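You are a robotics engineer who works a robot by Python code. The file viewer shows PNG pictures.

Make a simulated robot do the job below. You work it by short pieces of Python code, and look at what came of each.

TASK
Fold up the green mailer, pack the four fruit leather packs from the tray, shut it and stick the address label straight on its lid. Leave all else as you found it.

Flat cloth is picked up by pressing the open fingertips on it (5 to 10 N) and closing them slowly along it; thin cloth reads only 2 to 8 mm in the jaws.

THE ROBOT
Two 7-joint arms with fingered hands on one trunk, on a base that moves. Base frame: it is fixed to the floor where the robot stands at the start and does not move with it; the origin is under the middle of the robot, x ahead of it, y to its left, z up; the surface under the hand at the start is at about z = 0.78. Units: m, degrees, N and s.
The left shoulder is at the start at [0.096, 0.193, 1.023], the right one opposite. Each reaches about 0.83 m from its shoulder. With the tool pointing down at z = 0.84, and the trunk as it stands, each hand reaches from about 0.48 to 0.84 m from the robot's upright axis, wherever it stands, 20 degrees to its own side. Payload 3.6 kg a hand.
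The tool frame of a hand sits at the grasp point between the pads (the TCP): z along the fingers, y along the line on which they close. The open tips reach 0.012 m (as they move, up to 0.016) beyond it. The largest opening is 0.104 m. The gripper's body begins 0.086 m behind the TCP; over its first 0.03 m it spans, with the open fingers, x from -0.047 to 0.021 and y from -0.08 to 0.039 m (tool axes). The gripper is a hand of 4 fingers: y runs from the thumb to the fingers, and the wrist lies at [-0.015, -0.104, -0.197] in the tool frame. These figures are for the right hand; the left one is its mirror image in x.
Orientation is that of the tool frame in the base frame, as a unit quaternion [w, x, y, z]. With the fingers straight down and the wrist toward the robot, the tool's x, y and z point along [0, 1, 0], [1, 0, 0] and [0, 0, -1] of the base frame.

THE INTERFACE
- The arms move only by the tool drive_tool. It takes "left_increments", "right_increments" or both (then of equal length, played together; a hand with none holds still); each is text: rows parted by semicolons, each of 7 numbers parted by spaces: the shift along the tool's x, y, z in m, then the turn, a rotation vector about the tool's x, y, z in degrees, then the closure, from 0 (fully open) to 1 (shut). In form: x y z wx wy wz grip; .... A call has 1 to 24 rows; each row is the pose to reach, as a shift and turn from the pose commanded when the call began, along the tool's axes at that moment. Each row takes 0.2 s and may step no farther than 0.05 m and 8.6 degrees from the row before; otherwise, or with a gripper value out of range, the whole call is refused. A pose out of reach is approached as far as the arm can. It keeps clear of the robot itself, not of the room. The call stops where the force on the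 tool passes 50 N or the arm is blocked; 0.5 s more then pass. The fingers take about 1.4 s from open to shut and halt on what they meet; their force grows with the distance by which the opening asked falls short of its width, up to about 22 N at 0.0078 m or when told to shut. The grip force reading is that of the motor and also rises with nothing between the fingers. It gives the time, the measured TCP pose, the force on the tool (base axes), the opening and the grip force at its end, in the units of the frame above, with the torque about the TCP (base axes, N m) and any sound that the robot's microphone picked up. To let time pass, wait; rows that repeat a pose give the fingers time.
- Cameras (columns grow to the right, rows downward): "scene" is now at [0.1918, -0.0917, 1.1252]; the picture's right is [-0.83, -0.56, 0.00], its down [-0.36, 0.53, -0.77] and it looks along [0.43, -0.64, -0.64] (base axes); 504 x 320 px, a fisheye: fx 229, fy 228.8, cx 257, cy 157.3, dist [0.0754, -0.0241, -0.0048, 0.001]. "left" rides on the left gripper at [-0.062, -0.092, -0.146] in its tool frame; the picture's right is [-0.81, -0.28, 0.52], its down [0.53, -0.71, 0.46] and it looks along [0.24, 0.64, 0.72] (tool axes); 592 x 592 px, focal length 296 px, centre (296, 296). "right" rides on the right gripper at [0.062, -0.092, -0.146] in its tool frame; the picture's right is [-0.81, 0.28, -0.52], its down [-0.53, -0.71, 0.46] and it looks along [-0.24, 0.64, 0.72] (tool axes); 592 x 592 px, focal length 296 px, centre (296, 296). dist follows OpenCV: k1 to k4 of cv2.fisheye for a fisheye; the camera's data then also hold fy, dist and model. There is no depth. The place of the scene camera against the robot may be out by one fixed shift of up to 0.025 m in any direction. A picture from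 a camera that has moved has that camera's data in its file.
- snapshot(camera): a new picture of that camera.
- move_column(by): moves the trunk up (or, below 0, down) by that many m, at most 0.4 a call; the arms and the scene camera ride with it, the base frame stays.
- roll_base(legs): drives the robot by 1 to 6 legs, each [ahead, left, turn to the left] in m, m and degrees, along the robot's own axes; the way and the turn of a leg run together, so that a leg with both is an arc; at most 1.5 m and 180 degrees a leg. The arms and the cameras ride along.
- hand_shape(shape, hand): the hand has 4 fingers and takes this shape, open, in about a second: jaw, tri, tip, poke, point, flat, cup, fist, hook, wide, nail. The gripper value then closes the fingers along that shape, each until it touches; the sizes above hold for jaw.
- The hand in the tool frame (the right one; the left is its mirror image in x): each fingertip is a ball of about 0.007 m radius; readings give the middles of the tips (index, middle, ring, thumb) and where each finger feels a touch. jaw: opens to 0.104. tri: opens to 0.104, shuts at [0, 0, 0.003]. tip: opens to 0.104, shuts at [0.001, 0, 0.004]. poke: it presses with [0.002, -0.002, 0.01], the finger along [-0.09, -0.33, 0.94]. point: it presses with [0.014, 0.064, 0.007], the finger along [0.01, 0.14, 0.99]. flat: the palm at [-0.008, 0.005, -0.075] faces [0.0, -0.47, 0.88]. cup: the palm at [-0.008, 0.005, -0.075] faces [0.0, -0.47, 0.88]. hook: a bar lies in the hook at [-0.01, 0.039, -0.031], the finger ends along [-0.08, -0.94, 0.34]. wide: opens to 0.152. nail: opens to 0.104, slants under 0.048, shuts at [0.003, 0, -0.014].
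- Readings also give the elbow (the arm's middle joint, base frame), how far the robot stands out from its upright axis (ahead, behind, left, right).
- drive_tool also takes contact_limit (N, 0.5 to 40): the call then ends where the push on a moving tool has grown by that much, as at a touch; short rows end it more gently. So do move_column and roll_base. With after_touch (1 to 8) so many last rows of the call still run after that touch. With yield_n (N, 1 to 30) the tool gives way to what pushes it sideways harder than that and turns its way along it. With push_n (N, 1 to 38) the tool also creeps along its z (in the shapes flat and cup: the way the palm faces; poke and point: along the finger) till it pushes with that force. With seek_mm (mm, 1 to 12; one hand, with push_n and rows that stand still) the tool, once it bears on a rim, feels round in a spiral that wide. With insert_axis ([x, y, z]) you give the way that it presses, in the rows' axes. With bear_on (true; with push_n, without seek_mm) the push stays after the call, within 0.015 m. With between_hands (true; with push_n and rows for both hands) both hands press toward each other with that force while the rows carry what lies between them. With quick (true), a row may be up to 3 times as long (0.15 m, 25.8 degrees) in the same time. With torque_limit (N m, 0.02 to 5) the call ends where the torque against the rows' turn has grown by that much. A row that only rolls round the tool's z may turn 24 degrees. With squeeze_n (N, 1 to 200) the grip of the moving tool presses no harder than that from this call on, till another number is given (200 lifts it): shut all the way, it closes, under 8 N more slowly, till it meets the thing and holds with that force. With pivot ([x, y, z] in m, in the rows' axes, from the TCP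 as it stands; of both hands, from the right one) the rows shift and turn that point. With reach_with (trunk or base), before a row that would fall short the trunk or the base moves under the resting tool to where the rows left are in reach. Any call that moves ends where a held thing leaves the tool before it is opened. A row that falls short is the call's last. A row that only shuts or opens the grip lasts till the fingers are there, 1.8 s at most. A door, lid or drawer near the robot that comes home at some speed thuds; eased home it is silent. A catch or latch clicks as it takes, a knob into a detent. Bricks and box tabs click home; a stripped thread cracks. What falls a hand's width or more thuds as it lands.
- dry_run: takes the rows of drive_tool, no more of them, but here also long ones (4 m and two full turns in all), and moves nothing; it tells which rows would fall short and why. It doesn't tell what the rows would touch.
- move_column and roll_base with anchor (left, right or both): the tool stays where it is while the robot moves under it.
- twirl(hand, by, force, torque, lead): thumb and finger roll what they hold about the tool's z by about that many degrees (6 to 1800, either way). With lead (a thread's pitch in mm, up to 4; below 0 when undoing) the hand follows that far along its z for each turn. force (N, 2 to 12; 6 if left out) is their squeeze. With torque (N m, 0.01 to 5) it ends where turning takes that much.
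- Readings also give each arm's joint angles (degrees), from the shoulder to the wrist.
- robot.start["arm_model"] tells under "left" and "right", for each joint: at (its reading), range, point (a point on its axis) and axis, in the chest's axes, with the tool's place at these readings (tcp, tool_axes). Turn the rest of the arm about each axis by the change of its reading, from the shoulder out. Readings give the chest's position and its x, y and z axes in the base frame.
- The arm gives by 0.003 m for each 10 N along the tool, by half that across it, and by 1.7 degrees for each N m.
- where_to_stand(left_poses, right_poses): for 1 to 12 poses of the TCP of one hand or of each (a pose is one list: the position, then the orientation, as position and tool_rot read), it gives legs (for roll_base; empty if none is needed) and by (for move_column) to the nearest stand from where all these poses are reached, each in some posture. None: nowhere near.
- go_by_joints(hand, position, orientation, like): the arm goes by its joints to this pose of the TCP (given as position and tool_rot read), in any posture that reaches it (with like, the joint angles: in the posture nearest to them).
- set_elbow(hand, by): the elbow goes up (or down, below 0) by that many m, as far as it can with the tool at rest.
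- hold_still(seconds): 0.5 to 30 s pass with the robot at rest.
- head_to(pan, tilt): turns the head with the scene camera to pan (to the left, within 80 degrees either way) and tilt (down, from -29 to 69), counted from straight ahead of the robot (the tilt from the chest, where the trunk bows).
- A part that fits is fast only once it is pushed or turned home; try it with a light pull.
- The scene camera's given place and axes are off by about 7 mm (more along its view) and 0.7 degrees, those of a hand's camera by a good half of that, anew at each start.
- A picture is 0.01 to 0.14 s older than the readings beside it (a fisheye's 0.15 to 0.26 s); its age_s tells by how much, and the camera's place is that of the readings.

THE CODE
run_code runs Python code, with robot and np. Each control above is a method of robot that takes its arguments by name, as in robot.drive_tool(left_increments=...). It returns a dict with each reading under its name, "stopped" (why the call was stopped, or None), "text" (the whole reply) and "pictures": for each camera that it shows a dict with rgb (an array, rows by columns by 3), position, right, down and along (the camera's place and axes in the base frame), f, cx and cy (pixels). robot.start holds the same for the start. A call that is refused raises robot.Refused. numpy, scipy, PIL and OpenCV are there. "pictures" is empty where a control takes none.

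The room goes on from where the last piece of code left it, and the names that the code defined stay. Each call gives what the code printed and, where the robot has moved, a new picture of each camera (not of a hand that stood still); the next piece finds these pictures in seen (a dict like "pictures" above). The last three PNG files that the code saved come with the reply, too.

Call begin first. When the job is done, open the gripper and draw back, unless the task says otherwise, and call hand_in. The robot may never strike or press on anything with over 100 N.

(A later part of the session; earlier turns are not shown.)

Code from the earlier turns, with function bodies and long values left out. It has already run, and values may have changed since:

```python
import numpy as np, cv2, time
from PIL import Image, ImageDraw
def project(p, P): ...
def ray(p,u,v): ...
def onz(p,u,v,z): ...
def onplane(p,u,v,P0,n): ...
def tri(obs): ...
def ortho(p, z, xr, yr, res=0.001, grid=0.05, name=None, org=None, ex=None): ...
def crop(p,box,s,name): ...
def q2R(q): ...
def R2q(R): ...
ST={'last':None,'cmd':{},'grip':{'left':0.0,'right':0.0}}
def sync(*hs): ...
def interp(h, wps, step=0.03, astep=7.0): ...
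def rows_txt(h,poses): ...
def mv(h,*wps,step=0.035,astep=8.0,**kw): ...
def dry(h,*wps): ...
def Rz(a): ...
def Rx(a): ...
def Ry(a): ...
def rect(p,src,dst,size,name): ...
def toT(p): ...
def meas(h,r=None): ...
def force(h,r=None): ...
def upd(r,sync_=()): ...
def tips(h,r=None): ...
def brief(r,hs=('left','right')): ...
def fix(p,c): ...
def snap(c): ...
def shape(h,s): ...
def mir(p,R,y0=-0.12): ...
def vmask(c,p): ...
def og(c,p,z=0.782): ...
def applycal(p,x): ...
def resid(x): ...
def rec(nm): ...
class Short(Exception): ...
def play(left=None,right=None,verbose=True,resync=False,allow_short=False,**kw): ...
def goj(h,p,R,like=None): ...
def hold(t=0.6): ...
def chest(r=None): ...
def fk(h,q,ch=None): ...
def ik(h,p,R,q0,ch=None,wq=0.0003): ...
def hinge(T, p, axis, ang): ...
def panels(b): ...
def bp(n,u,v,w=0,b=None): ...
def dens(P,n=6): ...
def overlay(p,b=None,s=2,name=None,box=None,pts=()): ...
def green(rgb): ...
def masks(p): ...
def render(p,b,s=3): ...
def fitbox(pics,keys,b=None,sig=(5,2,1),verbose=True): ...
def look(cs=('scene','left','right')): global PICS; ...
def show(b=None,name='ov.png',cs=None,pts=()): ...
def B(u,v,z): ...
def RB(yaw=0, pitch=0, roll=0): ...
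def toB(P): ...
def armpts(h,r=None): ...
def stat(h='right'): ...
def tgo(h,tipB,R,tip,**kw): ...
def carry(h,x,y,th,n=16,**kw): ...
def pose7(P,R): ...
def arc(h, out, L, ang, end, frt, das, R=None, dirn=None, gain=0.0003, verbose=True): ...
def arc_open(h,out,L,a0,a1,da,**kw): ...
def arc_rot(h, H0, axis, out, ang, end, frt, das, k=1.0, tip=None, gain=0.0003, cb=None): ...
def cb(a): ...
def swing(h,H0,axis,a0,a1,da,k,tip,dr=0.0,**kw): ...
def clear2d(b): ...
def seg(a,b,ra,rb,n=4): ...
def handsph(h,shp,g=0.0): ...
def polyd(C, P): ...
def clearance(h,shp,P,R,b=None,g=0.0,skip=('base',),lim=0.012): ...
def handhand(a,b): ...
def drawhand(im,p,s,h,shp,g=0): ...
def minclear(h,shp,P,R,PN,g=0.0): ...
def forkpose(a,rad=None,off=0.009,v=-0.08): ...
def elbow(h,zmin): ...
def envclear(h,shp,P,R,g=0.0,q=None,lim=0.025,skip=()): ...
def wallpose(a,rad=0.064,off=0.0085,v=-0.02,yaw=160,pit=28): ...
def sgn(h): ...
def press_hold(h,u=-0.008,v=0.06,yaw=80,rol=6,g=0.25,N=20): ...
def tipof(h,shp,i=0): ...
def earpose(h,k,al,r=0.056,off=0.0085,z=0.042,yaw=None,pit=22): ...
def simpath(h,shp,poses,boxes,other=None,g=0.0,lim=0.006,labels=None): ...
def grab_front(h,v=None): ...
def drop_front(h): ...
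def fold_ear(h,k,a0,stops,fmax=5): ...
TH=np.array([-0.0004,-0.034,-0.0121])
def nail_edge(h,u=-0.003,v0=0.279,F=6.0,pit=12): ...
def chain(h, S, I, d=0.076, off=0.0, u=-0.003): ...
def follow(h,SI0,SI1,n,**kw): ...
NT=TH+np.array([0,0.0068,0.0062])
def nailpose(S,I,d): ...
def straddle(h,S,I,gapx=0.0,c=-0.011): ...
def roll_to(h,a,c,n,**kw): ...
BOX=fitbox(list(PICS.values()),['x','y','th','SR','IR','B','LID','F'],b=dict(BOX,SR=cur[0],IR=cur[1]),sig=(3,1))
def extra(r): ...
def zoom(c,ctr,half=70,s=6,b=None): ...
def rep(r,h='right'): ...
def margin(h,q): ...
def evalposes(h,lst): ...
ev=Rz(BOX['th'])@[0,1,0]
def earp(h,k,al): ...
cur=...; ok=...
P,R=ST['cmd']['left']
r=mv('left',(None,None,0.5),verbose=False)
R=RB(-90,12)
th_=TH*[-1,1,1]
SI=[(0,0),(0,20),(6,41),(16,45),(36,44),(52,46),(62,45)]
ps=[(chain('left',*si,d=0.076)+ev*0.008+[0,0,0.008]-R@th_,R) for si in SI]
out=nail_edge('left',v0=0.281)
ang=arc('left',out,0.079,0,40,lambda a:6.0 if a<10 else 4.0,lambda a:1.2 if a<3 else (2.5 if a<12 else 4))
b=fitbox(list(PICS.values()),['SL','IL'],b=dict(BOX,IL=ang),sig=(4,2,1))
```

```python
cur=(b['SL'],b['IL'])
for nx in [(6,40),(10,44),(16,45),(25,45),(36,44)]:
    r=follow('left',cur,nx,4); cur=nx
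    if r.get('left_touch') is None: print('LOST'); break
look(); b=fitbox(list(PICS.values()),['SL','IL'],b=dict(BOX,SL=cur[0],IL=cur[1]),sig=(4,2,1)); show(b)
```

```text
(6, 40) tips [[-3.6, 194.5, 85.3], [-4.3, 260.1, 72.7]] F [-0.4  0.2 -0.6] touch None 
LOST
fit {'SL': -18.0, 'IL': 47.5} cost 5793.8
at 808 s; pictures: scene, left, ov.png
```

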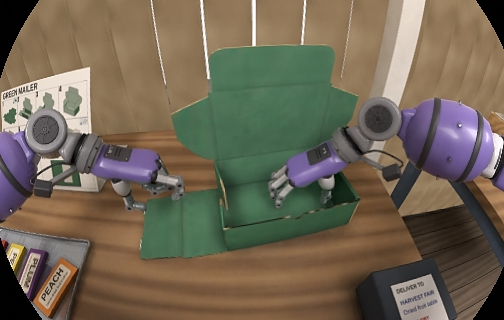

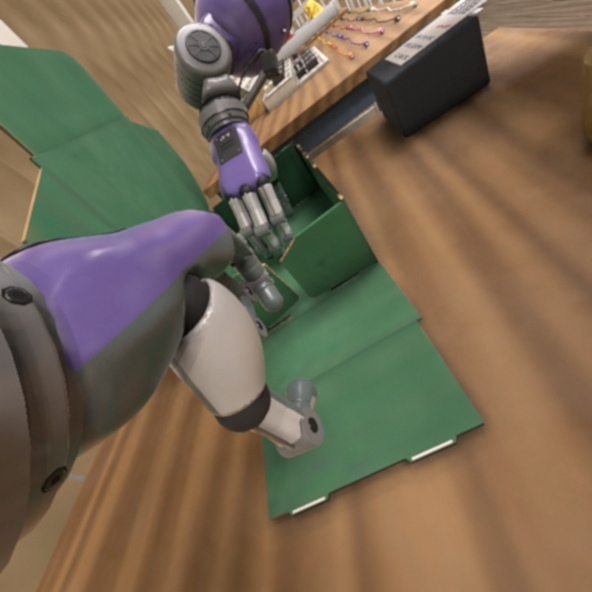

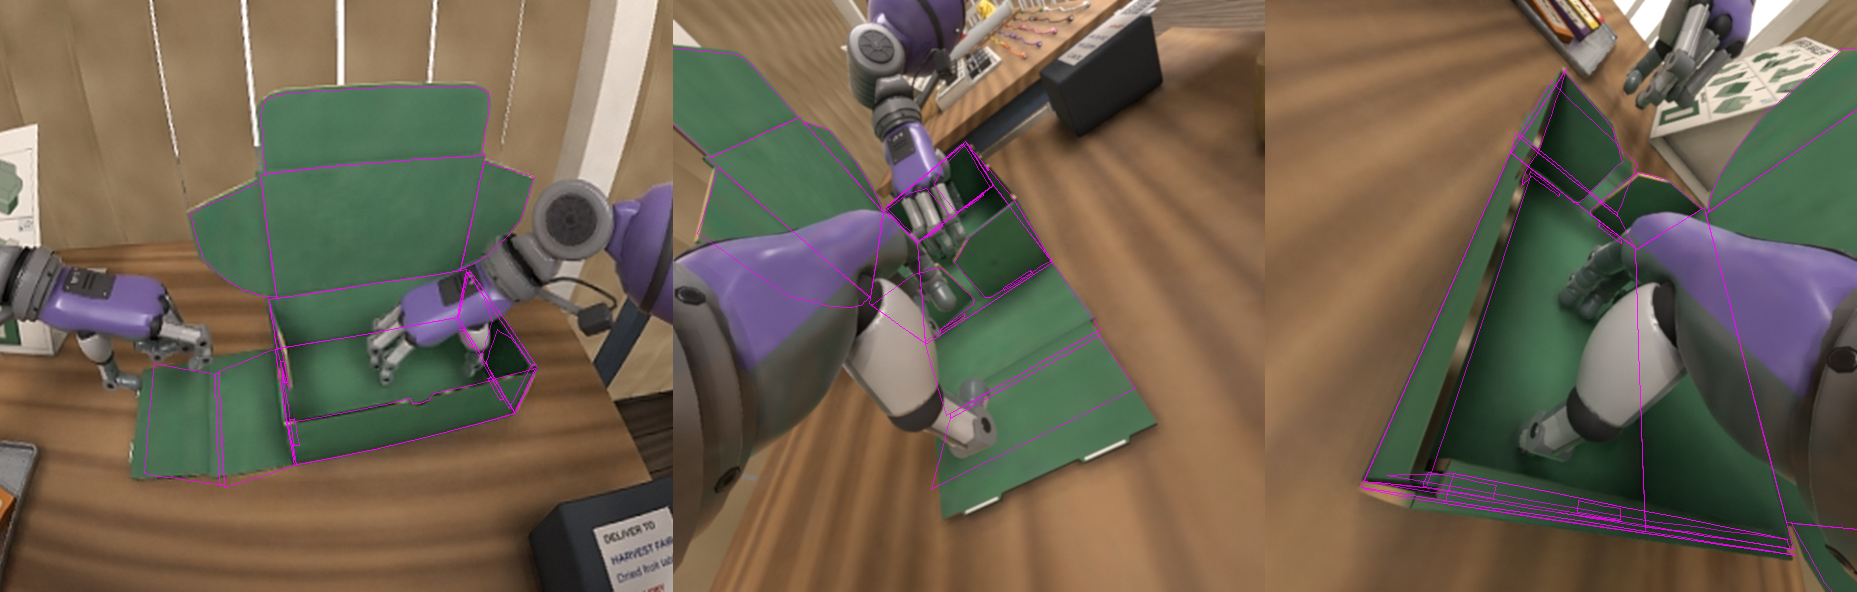

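```python
P,R=ST['cmd']['left']; mv('left',(P+ev*0.045+[0,0,-0.02],R),verbose=False); stat('left')
look(); b=fitbox(list(PICS.values()),['SL','IL'],b=dict(BOX,SL=1,IL=2),sig=(3,1.5)); show(b)
print(toB(bp('IL',0,0.279,0,b)))
Image.fromarray(np.hstack([zoom('left',B(-0.06,0.27,0.0),80,6),zoom('scene',B(-0.04,0.25,0.0),40,12)])).save('z.png')
```

```text
tips [[-2.6, 240.7, 64.6], [-3.1, 306.3, 51.9]] F [ 0.1 -0.6  0.5] touch None 
fit {'SL': 1.6, 'IL': -2.8} cost 3351.6
[-1.71337135e-17  2.78952510e-01  2.05270577e-03]
at 808 s; pictures: scene, left, ov.png, z.png
```

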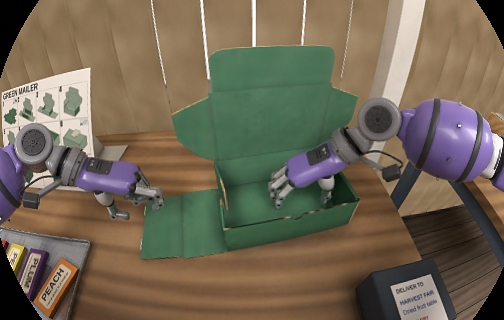

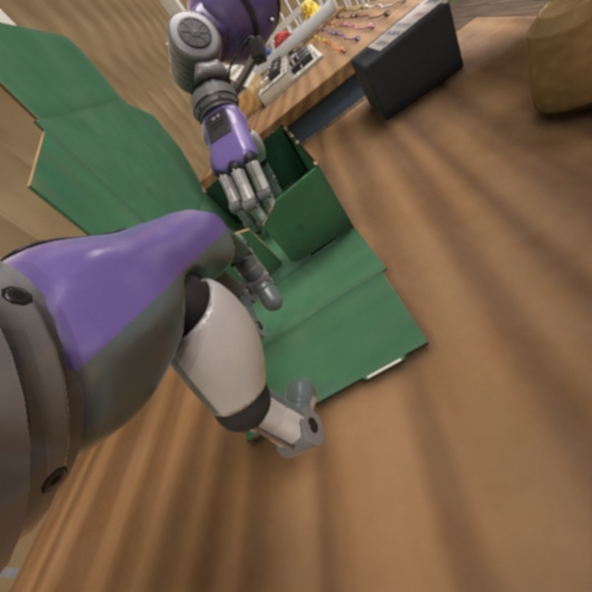

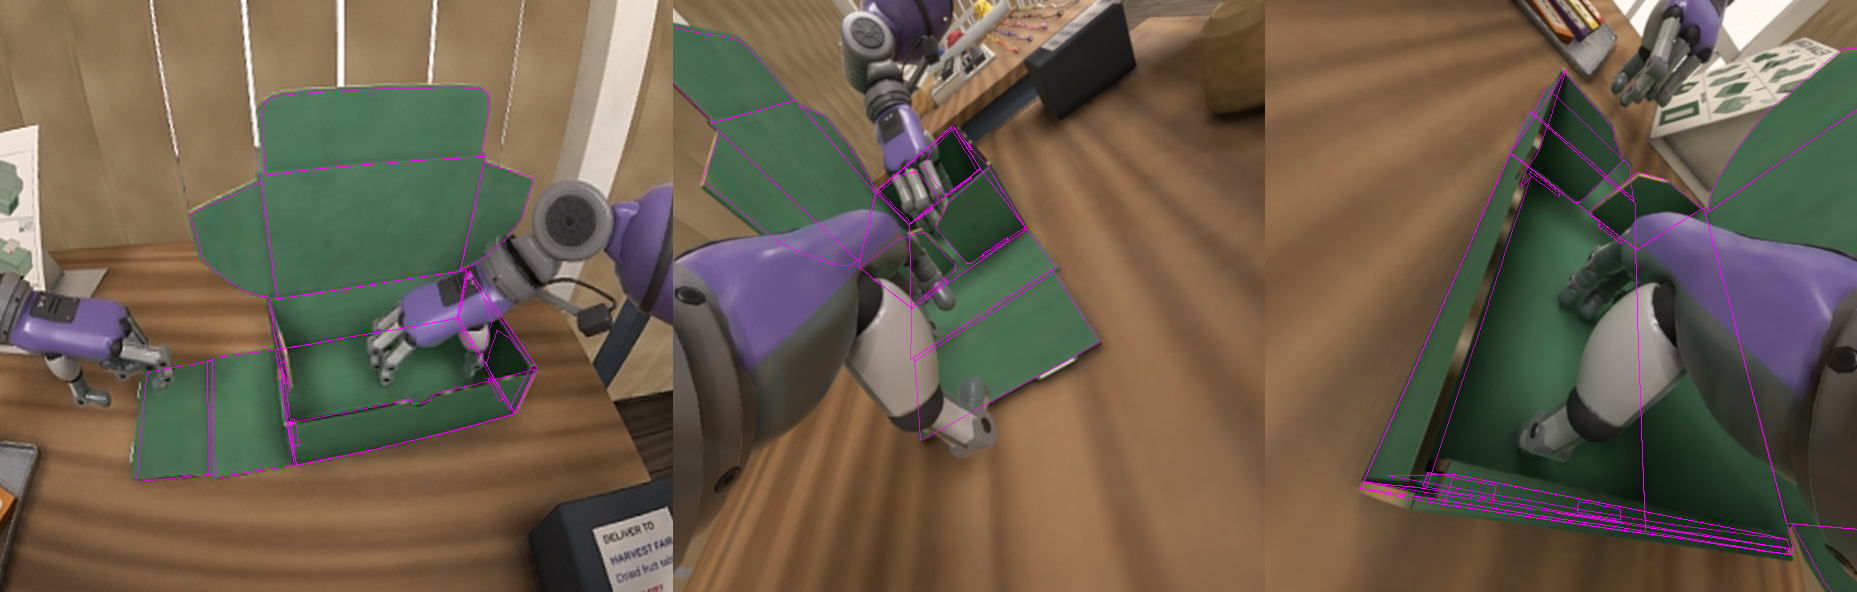

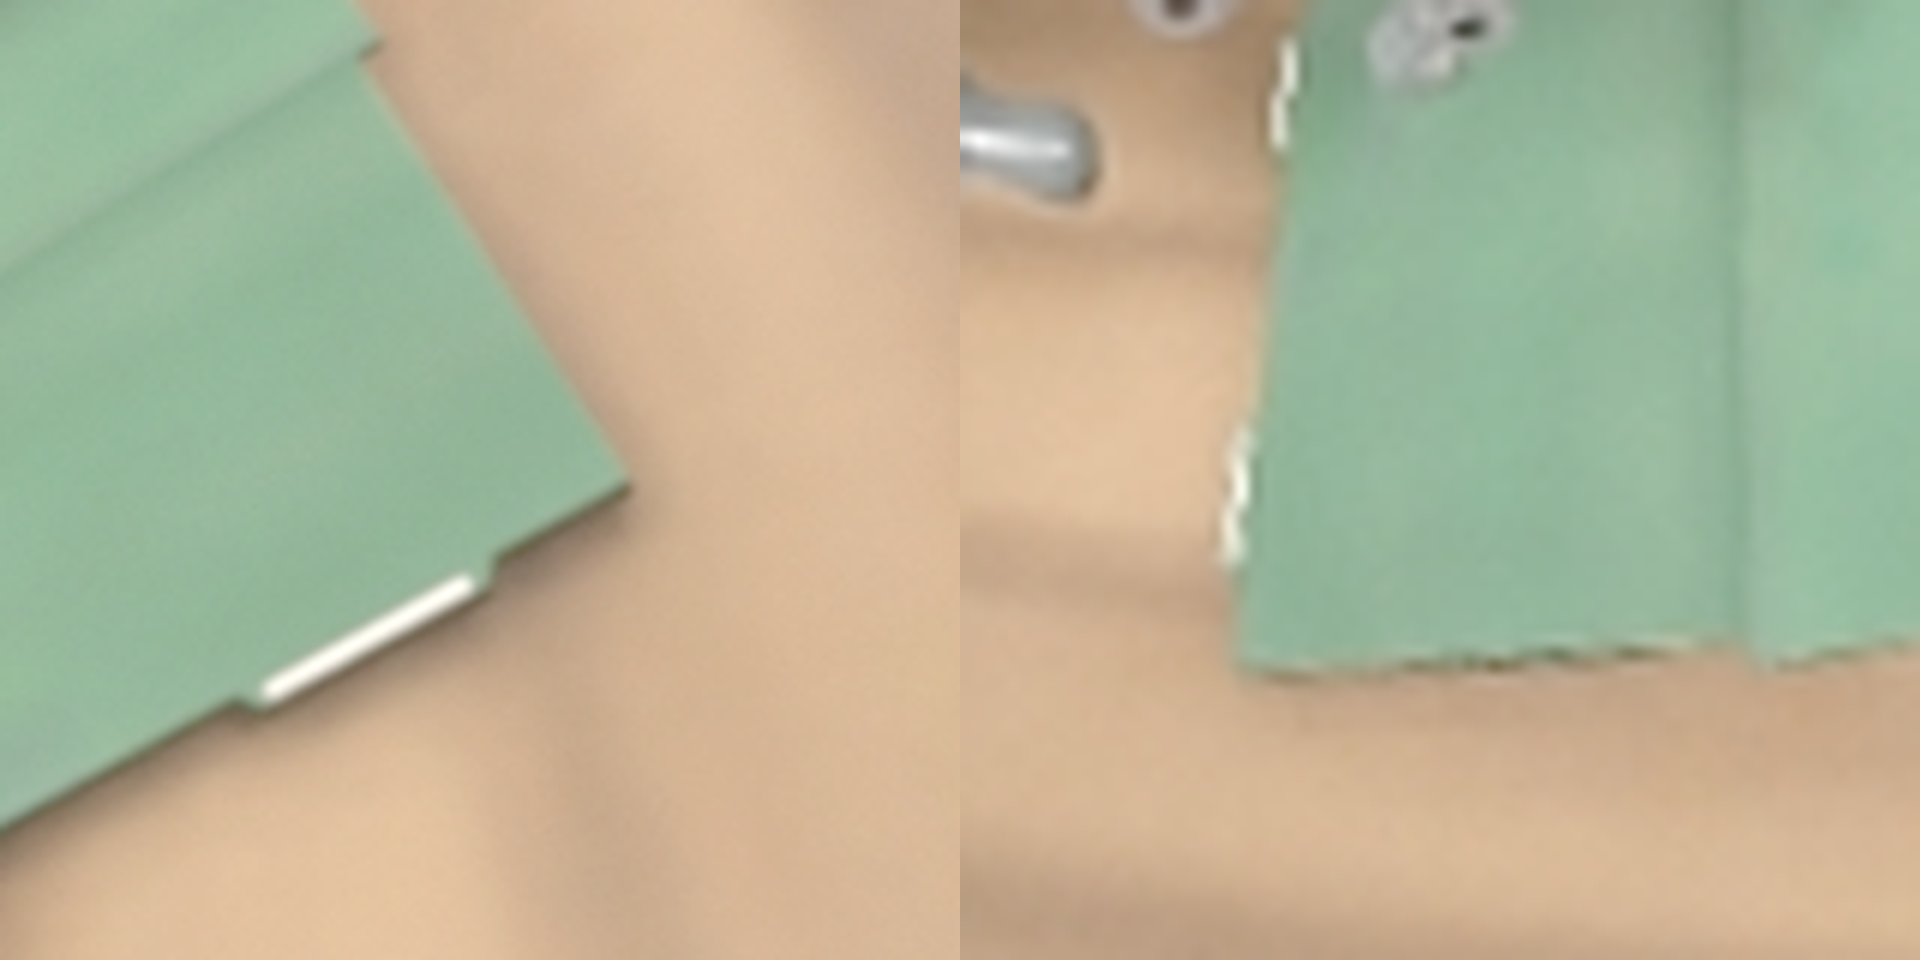

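```python
out=nail_edge('left',v0=0.282,F=7)
tipL=TH*[-1,1,1]+[0,0.0037,0.0092]
H0=B(0,0.2005,0.0013); ax=np.cross(out,[0,0,1.])
ang=arc_rot('left',H0,ax,out,2,62,lambda a:7.0,lambda a:1.5 if a<5 else (2.5 if a<12 else 4),k=0.3,tip=tipL)
print(np.round(ST['last']['left_joint angles']))
look(); b=fitbox(list(PICS.values()),['SL','IL'],b=dict(BOX,IL=ang-5),sig=(4,2,1)); show(b)
```

```text
{} [ 94.  65. -66. 102. 118. -58. -60.]
tips [[-2.0, 227.4, 20.9], [-2.7, 293.0, 8.4]] F [-0.8  0.5  1. ] touch [None, None, None, [-0.3, 289.7, 0.9]] 
tips [[-3.7, 222.4, 20.3], [-5.1, 289.6, 7.7]] F [0.3 7.  4.3] touch [None, None, None, [-5.3, 283.7, 1.0]] 
3.5 fr,ft 7.1 4.1 tips [[-3.4, 221.9, 20.5], [-4.9, 289.2, 8.5]] F [1.3 6.  1. ] touch [None, None, None, [-5.6, 283.3, 2.6]] 
5.0 fr,ft 6.1 0.6 tips [[-2.6, 221.1, 22.3], [-3.9, 288.6, 11.0]] F [2.3 7.  1.1] touch [None, None, None, [-5.7, 282.8, 5.4]] 
7.5 fr,ft 7.1 0.5 tips [[-2.8, 222.0, 24.2], [-4.2, 289.6, 13.8]] F [1.8 7.2 0.6] touch [None, None, None, [-7.2, 283.8, 8.4]] 
10.0 fr,ft 7.2 -0.3 tips [[-2.1, 221.6, 26.1], [-4.8, 287.8, 16.9]] F [1.4 7.3 0.2] touch [None, None, None, [-6.0, 282.9, 10.7]] 
12.5 fr,ft 7.2 -1.1 tips [[-2.1, 220.5, 28.7], [-4.9, 286.8, 20.4]] F [1.6 6.5 0.7] touch [None, None, None, [-7.0, 281.9, 14.8]] 
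16.5 fr,ft 6.5 -0.7 tips [[-3.4, 218.6, 33.2], [-6.1, 285.1, 26.2]] F [0.7 7.  1. ] touch [None, None, None, [-9.6, 280.7, 20.1]] 
20.5 fr,ft 7.0 -1.0 tips [[-1.8, 217.9, 37.4], [-4.4, 284.5, 31.8]] F [0.7 6.9 1.8] touch [None, None, None, [-5.6, 279.7, 25.9]] 
24.5 fr,ft 7.1 -0.7 tips [[-3.2, 213.8, 41.8], [-5.3, 280.7, 36.9]] F [0.7 6.6 2. ] touch [None, None, None, [-7.6, 275.2, 32.4]] 
28.5 fr,ft 6.8 -0.9 tips [[-2.6, 210.9, 45.7], [-5.0, 278.0, 42.3]] F [-0.4  5.4  1. ] touch [None, None, None, [-7.1, 273.9, 37.6]] 
32.5 fr,ft 5.2 -1.7 tips [[-3.0, 209.8, 49.2], [-5.1, 276.9, 47.0]] F [0.  6.2 2.1] touch [None, None, None, [-7.5, 271.5, 42.2]] 
36.5 fr,ft 6.4 -1.6 tips [[-2.4, 205.2, 52.5], [-4.6, 272.3, 51.8]] F [0.8 6.7 2.7] touch [None, None, None, [-6.8, 267.5, 47.4]] 
40.5 fr,ft 7.0 -1.8 tips [[-2.3, 202.5, 55.3], [-4.5, 269.6, 56.0]] F [0.8 5.  2.2] touch [None, None, None, [-6.7, 265.2, 50.4]] 
44.5 fr,ft 5.2 -1.5 tips [[-3.0, 197.6, 59.7], [-5.0, 264.7, 62.0]] F [0.6 5.9 4.7] touch [None, None, None, [-7.3, 260.3, 57.4]] 
48.5 fr,ft 7.5 -0.8 tips [[-2.7, 192.9, 61.6], [-4.9, 259.6, 66.2]] F [0.1 7.1 4.5] touch [None, None, None, [-6.8, 255.5, 60.6]] 
52.5 fr,ft 8.0 -2.3 tips [[-1.3, 189.0, 64.5], [-4.1, 255.0, 69.1]] F [1.2 4.  4. ] touch [None, None, None, [-5.3, 252.3, 63.8]] 
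56.5 fr,ft 5.6 -0.8 tips [[-3.7, 184.7, 67.2], [-6.4, 250.5, 73.1]] F [0.3 3.9 4.2] touch [None, None, None, [-7.9, 247.3, 67.8]] 
60.5 fr,ft 5.7 -0.9 tips [[-2.6, 178.7, 67.7], [-5.4, 244.4, 75.1]] F [-0.4  4.2  4.1] touch [None, None, None, [-7.3, 241.2, 69.1]] 
64.5 fr,ft 5.7 -1.7 tips [[-3.2, 175.9, 69.8], [-5.9, 241.4, 78.5]] F [0.  4.2 4.1] touch [None, None, None, [-8.1, 239.0, 72.2]] 
[108.  51. -71. 105.  96. -72. -31.]
fit {'SL': 1.0, 'IL': 63.1} cost 3459.3
at 826 s; pictures: scene, left, ov.png
```

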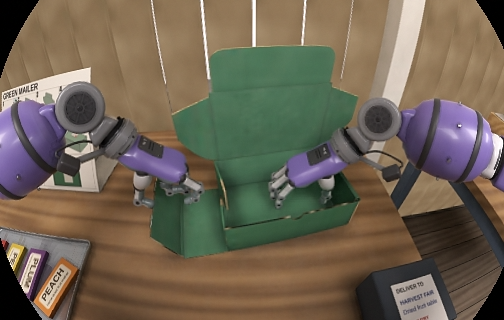

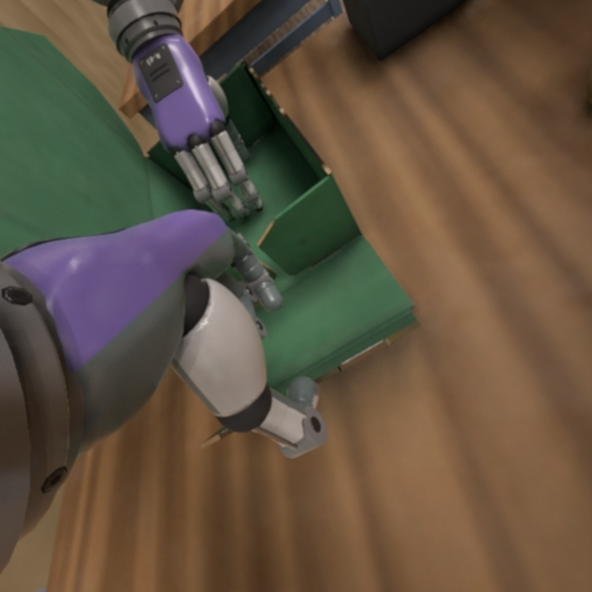

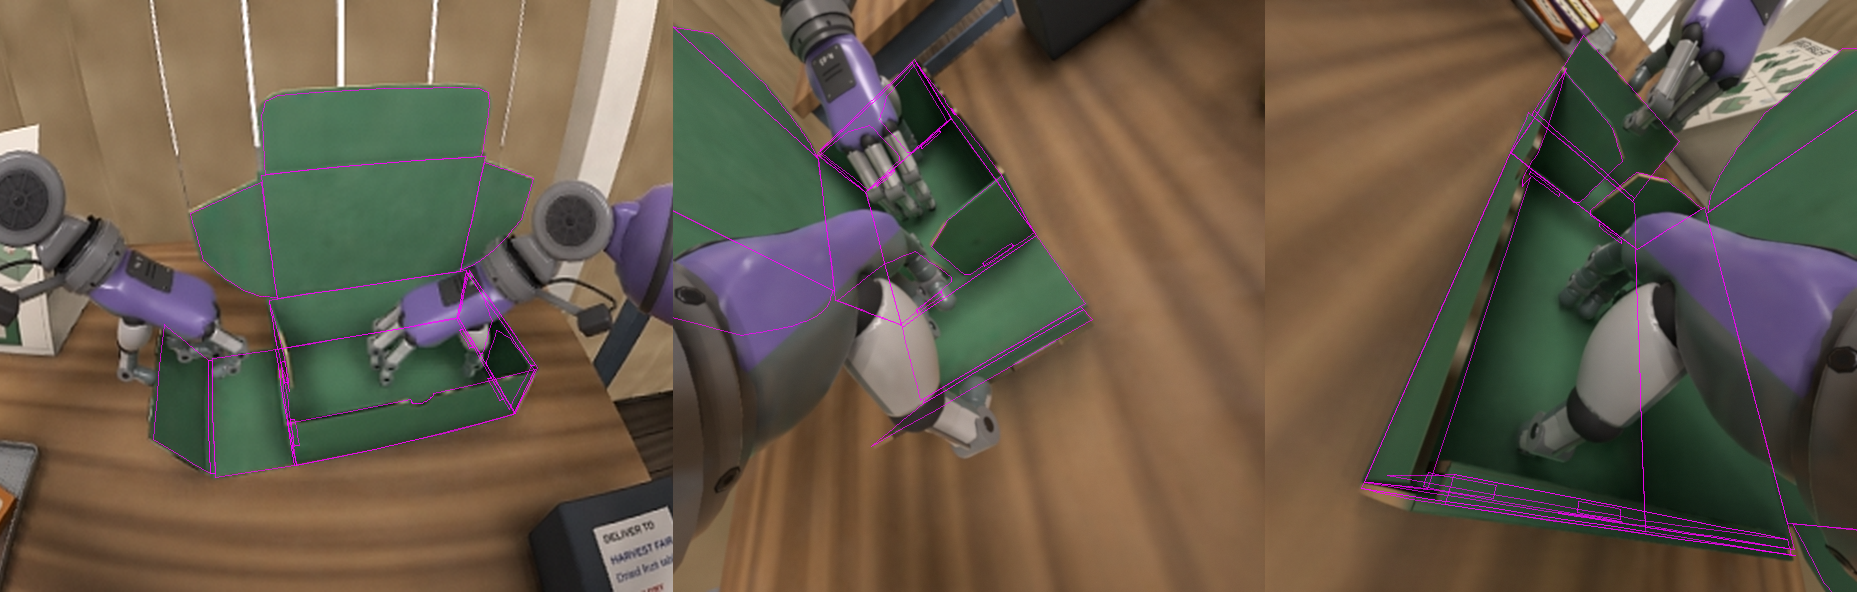

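```python
hold(1.0)
swing('left',H0,ax,64.5,30,4,0.3,tipL,dr=0.003)
P,R=ST['cmd']['left']; mv('left',(P+ev*0.025,RB(-90,12)),verbose=False); stat('left')
look(); b=fitbox(list(PICS.values()),['SL','IL'],b=dict(BOX,SL=0,IL=30),sig=(4,2,1)); show(b); print(toB(bp('IL',0,0.279,0,b)))
```

```text
tips [[-2.7, 210.0, 49.3], [-5.2, 276.0, 45.9]] F [0.2 3.5 2. ] touch [None, None, None, [-6.0, 272.9, 41.9]] 
tips [[-3.0, 237.1, 53.8], [-4.2, 302.9, 40.1]] F [-1.   0.3 -0.1] touch None 
fit {'SL': 4.6, 'IL': 18.8} cost 3636.0
[6.45671363e-17 2.72362991e-01 3.88611822e-02]
at 830 s; pictures: scene, left, ov.png
```

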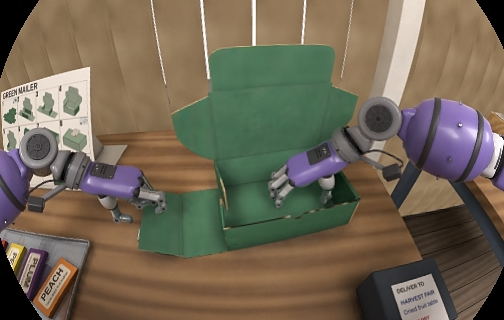

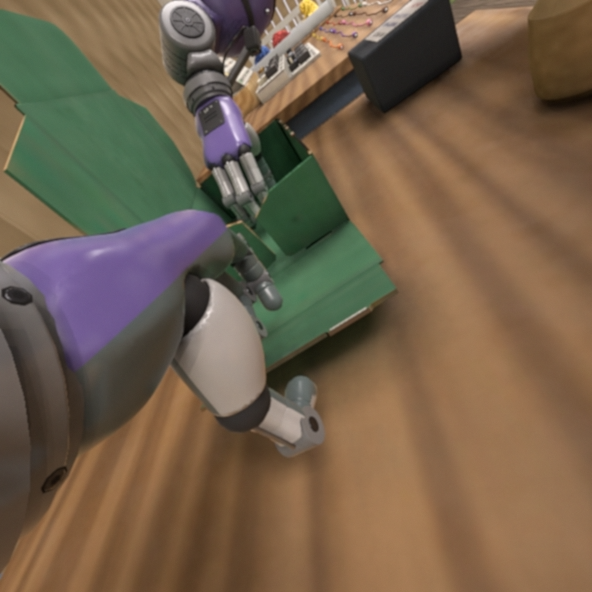

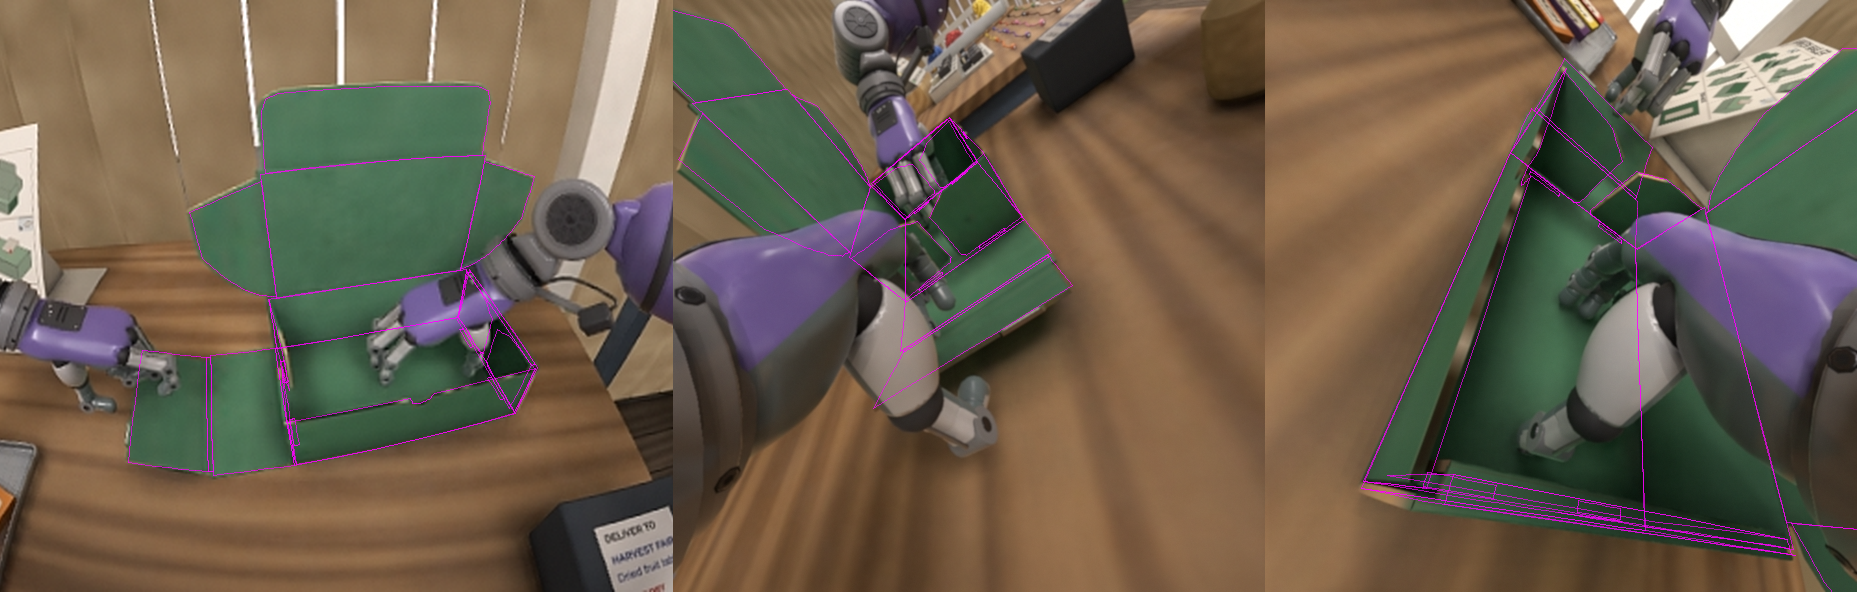

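```python
THL=TH*[-1,1,1]
def thp(S,I,d=0.064,pit=12,off=0.0095):
    R=RB(-90,pit); return chain('left',S,I,d,off,u=-0.006)-R@THL,R
SI=[(1,24,0.066,12),(8,32,0.066,12),(20,40,0.064,12),(35,42,0.062,12),(50,42,0.062,14),(65,42,0.062,18),(80,42,0.062,22),(90,45,0.062,26),(90,62,0.062,30)]
ps=[thp(*s_) for s_ in SI]
simpath('left','nail',ps,[dict(BOX,SL=s_[0],IL=s_[1]) for s_ in SI],other=('right','jaw')+meas('right'),labels=SI,lim=0.015)
print([envclear('left','nail',*a,q=ik('left',*a,ST['last']['left_joint angles'])[0],lim=0.06,skip=('table',)) for a in ps])
for s_ in SI[4:]+[(90,90),(90,120)]: print(s_, clearance('right','jaw',*meas('right'),b=dict(BOX,SL=s_[0],IL=s_[1]),g=0.25,lim=0.02))
```

```text
(1, 24, 0.066, 12) [92, 61, -66, 103, 113, -55, -56] 0.0 {'IL': (3, [0, -34, -12])} {'table': (15, 52)} 0.162
(8, 32, 0.066, 12) [95, 60, -66, 104, 113, -57, -52] 0.0 {'IL': (3, [0, -34, -12])} {} 0.158
(20, 40, 0.064, 12) [100, 58, -65, 106, 111, -59, -45] 0.0 {'IL': (3, [0, -34, -12])} {} 0.146
(35, 42, 0.062, 12) [104, 54, -66, 106, 109, -60, -39] 0.0 {'IL': (3, [0, -34, -12])} {} 0.132
(50, 42, 0.062, 14) [106, 50, -66, 106, 109, -59, -35] 0.0 {'IL': (3, [0, -34, -12])} {} 0.11
(65, 42, 0.062, 18) [106, 47, -65, 105, 108, -56, -32] 0.0 {'IL': (3, [0, -34, -12])} {} 0.089
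(80, 42, 0.062, 22) [106, 42, -65, 104, 106, -51, -31] 0.0 {'IL': (2, [0, -34, -12])} {} 0.069
(90, 45, 0.062, 26) [103, 39, -65, 103, 106, -47, -32] 0.0 {'IL': (2, [0, -34, -12])} {} 0.053
(90, 62, 0.062, 30) [100, 38, -64, 102, 107, -43, -36] 0.0 {'IL': (2, [0, -34, -12])} {} 0.039
[{'card': (57, 56)}, {'card': (59, 56)}, {}, {}, {}, {}, {}, {}, {}]
(50, 42, 0.062, 14) {}
(65, 42, 0.062, 18) {}
(80, 42, 0.062, 22) {}
(90, 45, 0.062, 26) {}
(90, 62, 0.062, 30) {}
(90, 90) {}
(90, 120) {}
at 830 s; pictures: none, as the robot has not moved
```

```python
P1,R1=thp(1,19,0.066,12)
mv('left',(P1+ev*0.035,R1),(P1,R1),step=0.015,verbose=False); stat('left')
def thgo(a,c,n):
    r=play(left=[thp(*(np.array(a)+(np.array(c)-np.array(a))*t))+(0.5,) for t in np.linspace(0,1,n+1)[1:]],verbose=False); print(c,end=' '); stat('left'); return r
cur=(1,19,0.066,12)
for nx in [(8,32,0.065,12),(20,40,0.064,12),(35,42,0.062,12),(52,42,0.062,14)]:
    r=thgo(cur,nx,4); cur=nx
look(); b=fitbox(list(PICS.values()),['SL','IL'],b=dict(BOX,SL=cur[0],IL=cur[1]),sig=(4,2,1)); show(b)
```

```text
tips [[-7.3, 202.4, 28.9], [-7.6, 267.9, 16.0]] F [ 0.8  0.5 -0.2] touch None 
(8, 32, 0.065, 12) tips [[-7.3, 190.2, 60.6], [-7.6, 255.8, 47.6]] F [-0.3 -0.8  0. ] touch [None, None, None, [-7.8, 250.6, 52.5]] 
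(20, 40, 0.064, 12) tips [[-7.6, 172.7, 92.9], [-7.9, 238.2, 79.9]] F [-0.7  0.8 -1. ] touch [None, None, None, [-7.3, 233.1, 83.7]] 
(35, 42, 0.062, 12) tips [[-8.0, 145.6, 119.8], [-8.6, 211.2, 106.6]] F [ 0.1  1.3 -0.1] touch [None, None, None, [-8.5, 204.4, 108.0]] 
(52, 42, 0.062, 14) tips [[-8.8, 109.7, 143.5], [-11.9, 175.1, 128.2]] F [-0.1  0.8 -1. ] touch [None, None, None, [-9.5, 168.2, 123.4]] 
fit {'SL': 48.2, 'IL': 48.5} cost 4262.5
at 837 s; pictures: scene, left, ov.png
```

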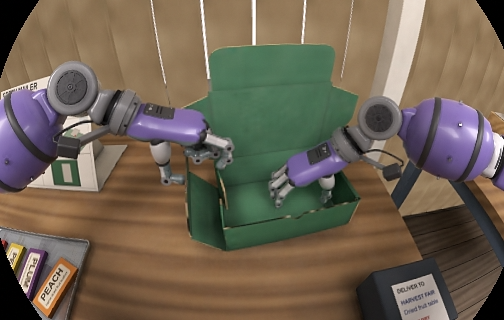

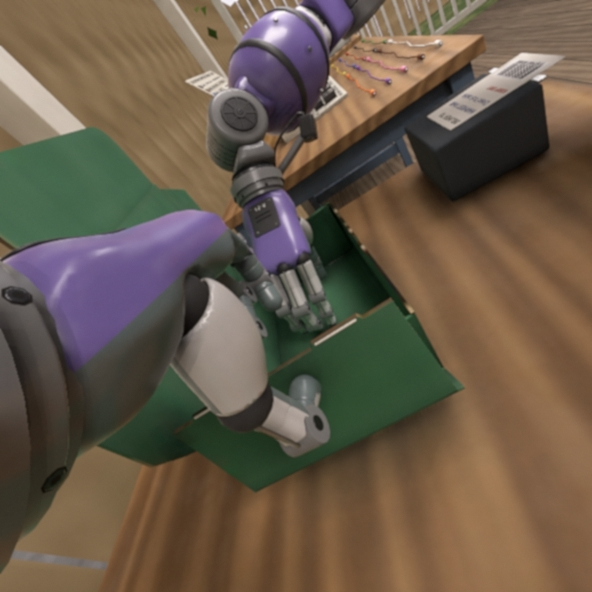

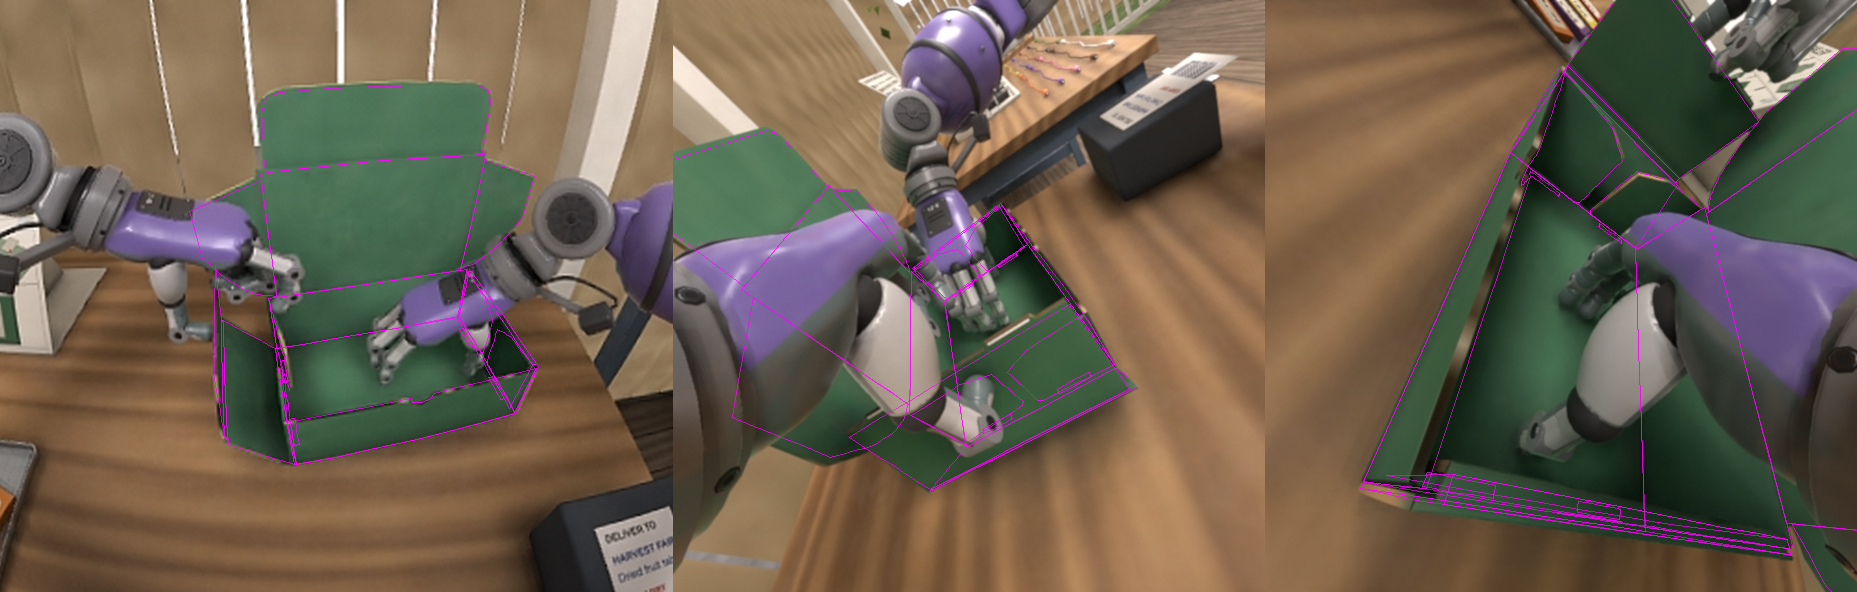

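```python
for nx in [(60,44,0.062,16),(70,44,0.062,19)]:
    r=thgo(cur,nx,3); cur=nx
look(); b=fitbox(list(PICS.values()),['SL','IL','DL','LID'],b=dict(BOX,SL=cur[0]-3,IL=cur[1]+5),sig=(3,1.5)); show(b)
c=bp('IL',0.072,0.27,0,b)
Image.fromarray(np.hstack([zoom('right',c,80,6),zoom('scene',c,40,12)])).save('z.png')
```

```text
(60, 44, 0.062, 16) tips [[-8.1, 90.1, 152.1], [-10.1, 154.4, 134.4]] F [-0.3  0.7  0.5] touch [None, None, None, [-6.1, 149.0, 127.7]] 
(70, 44, 0.062, 19) tips [[-8.2, 66.4, 159.9], [-8.4, 129.0, 139.2]] F [0.7 0.7 1.1] touch [None, None, None, [-6.5, 123.2, 132.3]] 
fit {'SL': 63.9, 'IL': 52.4, 'DL': -3.3, 'LID': 4.8} cost 4287.0
at 839 s; pictures: scene, left, ov.png, z.png
```

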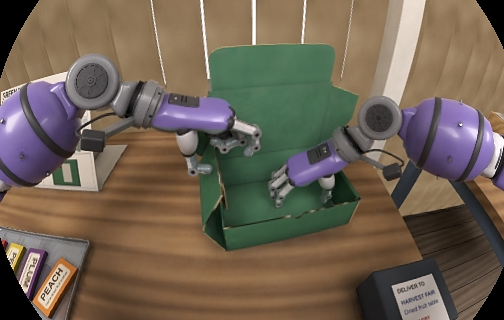

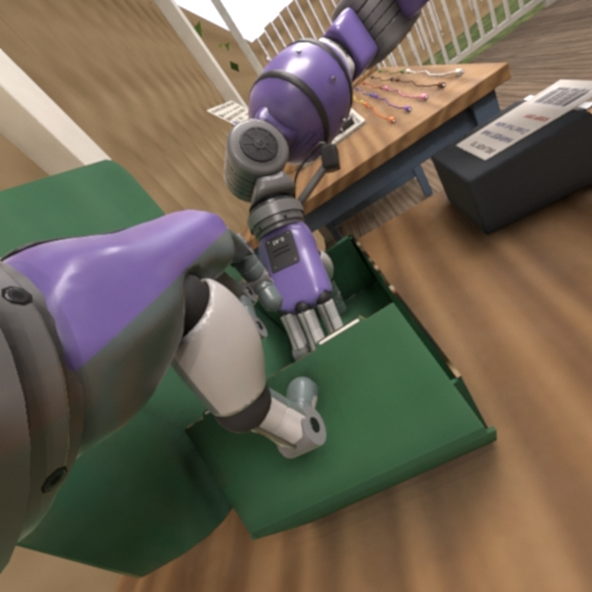

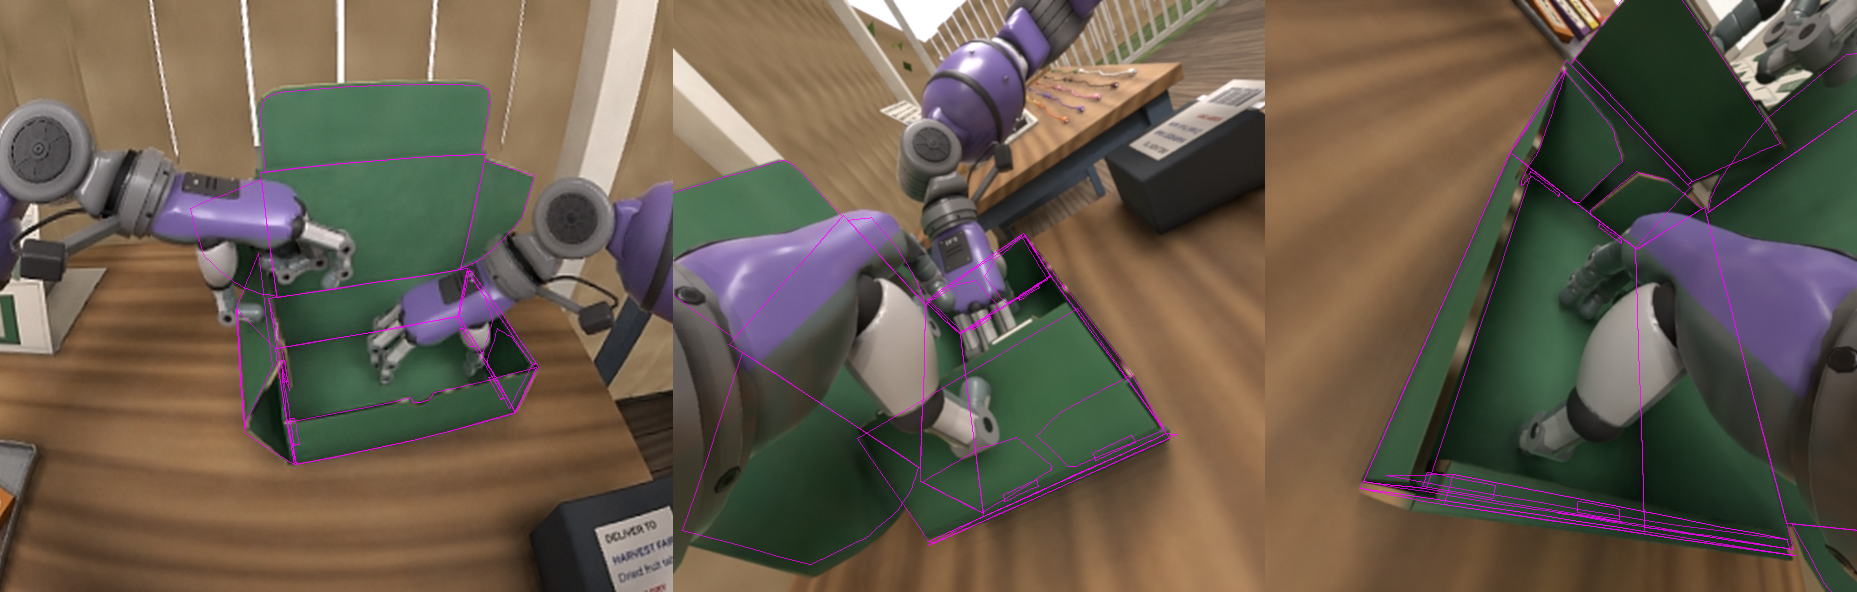

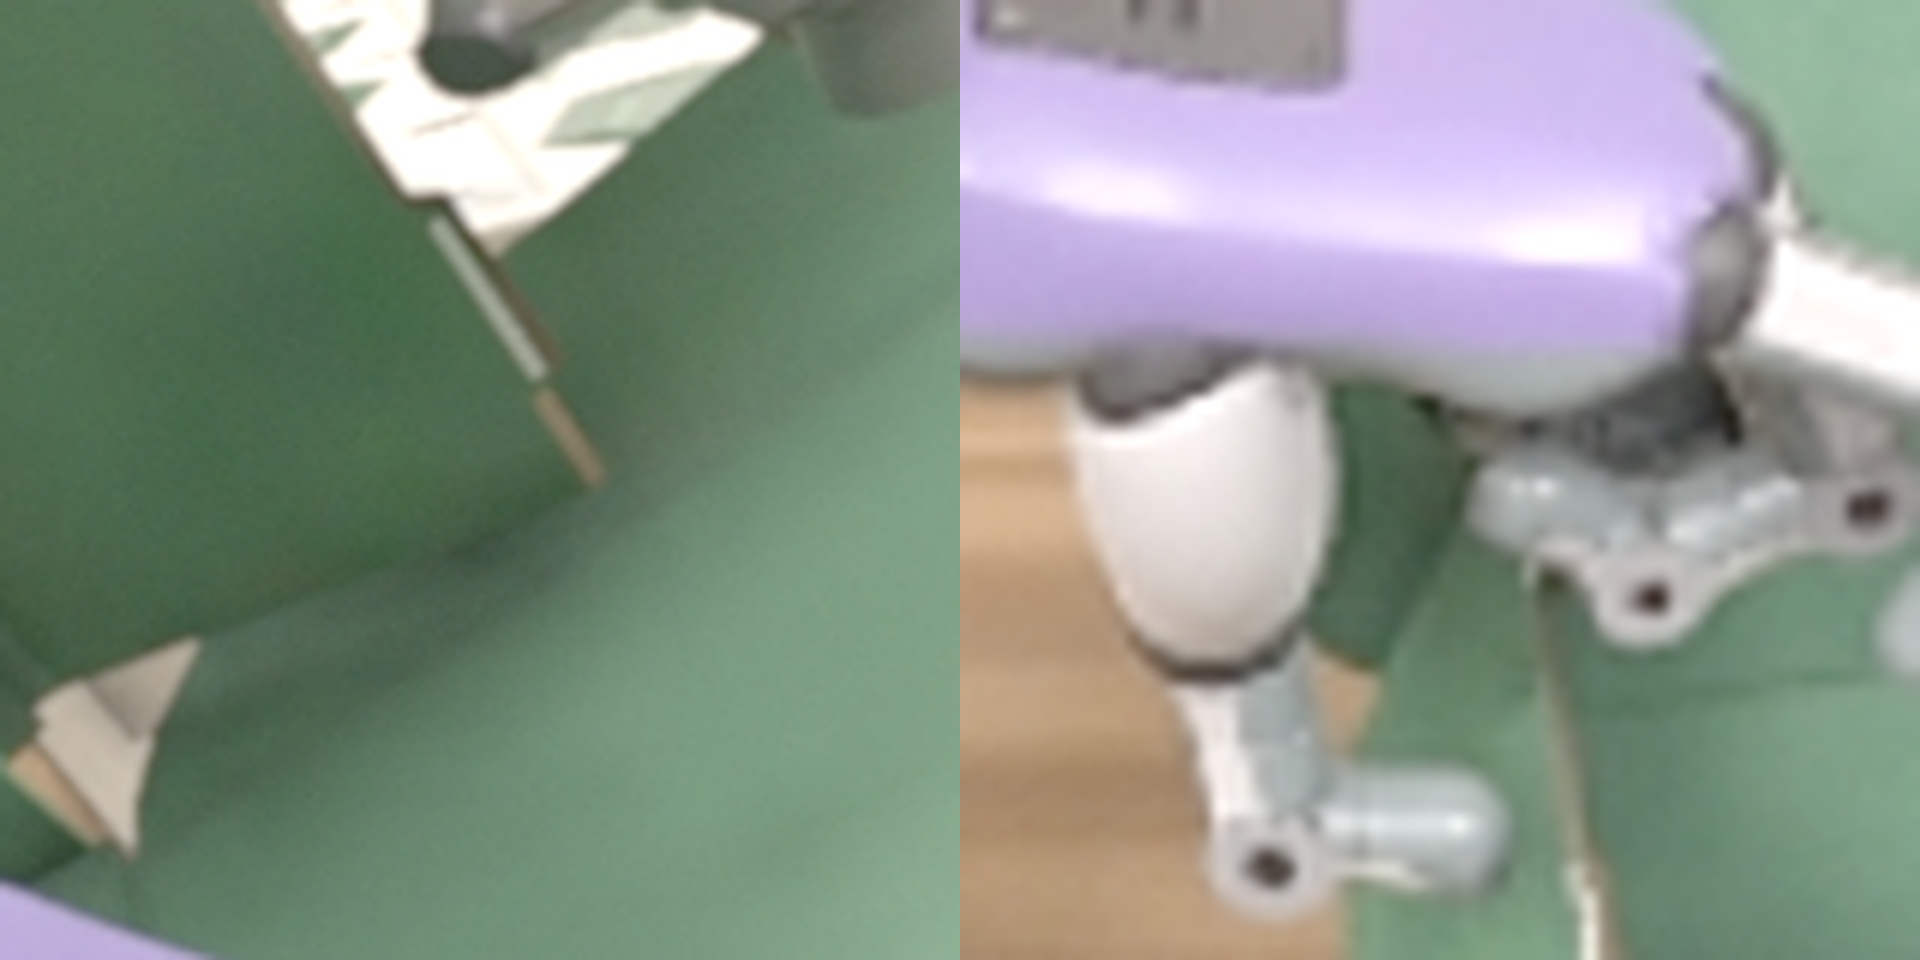

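```python
for nx in [(80,45,0.062,22),(90,48,0.062,26),(91,62,0.062,28)]:
    r=thgo(cur,nx,3); cur=nx
hold(1.0)
def hh(a,b,ga,gb):
    (C1,r1),(C2,r2)=handsph(a[0],a[1],ga),handsph(b[0],b[1],gb); A=a[2]+C1@a[3].T; Bb=b[2]+C2@b[3].T
    return round(float((np.linalg.norm(A[:,None]-Bb[None],axis=2)-r1[:,None]-r2[None]).min()),3)
for si in [(52,24),(75,42),(90,62),(90,78),(90,92),(90,106),(90,120),(90,135),(90,153)]:
    P,R,g=straddle('left',*si); print(si,round(g,2),hh(('left','jaw',P,R),('right','jaw')+meas('right'),g,0.25),clearance('left','jaw',P,R,dict(BOX,SL=si[0],IL=si[1]),g=g,lim=0.008))
look(); b=fitbox(list(PICS.values()),['SL','IL'],b=dict(BOX,SL=cur[0]-2,IL=cur[1]+3),sig=(3,1.5)); show(b)
```

```text
(80, 45, 0.062, 22) tips [[-7.7, 41.8, 161.2], [-9.6, 104.4, 138.5]] F [-0.3  0.7  1.8] touch [None, None, None, [-5.4, 97.2, 131.9]] 
(90, 48, 0.062, 26) tips [[-8.6, 17.8, 158.7], [-10.9, 79.2, 130.1]] F [-0.2  0.7  0.9] touch [None, None, None, [-7.9, 70.3, 124.2]] 
(91, 62, 0.062, 28) tips [[-7.6, 5.2, 147.7], [-9.0, 65.1, 118.7]] F [0.3 1.4 0.8] touch [None, None, None, [-6.2, 57.7, 111.9]] 
(52, 24) 0.39 0.181 {'IL': (1, [29, 39, 3])}
(75, 42) 0.38 0.114 {'IL': (2, [-4, 39, 3])}
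(90, 62) 0.37 0.057 {'SL': (4, [0, -40, 2]), 'rollL': (6, [0, -40, 2]), 'IL': (2, [-4, 40, 3])}
(90, 78) 0.36 0.047 {'FL': (7, [0, -41, 2]), 'SL': (3, [0, -41, 2]), 'IL': (2, [-4, 41, 3])}
(90, 92) 0.38 0.044 {'FL': (7, [0, -39, 2]), 'SL': (3, [0, -39, 2]), 'IL': (2, [-4, 39, 3])}
(90, 106) 0.43 0.041 {'FL': (7, [0, -37, 2]), 'SL': (3, [0, -37, 2]), 'IL': (2, [-4, 37, 3])}
(90, 120) 0.5 0.042 {'FL': (7, [0, -33, 2]), 'SL': (2, [0, -33, 2]), 'IL': (2, [-4, 33, 3])}
(90, 135) 0.58 0.046 {'FL': (7, [0, -29, 2]), 'SL': (2, [0, -29, 2]), 'IL': (1, [29, 29, 3])}
(90, 153) 0.71 0.051 {'FL': (6, [0, -22, 2]), 'SL': (2, [0, -22, 2]), 'IL': (1, [29, 22, 3])}
fit {'SL': 87.7, 'IL': 70.7} cost 3816.6
at 843 s; pictures: scene, left, ov.png
```

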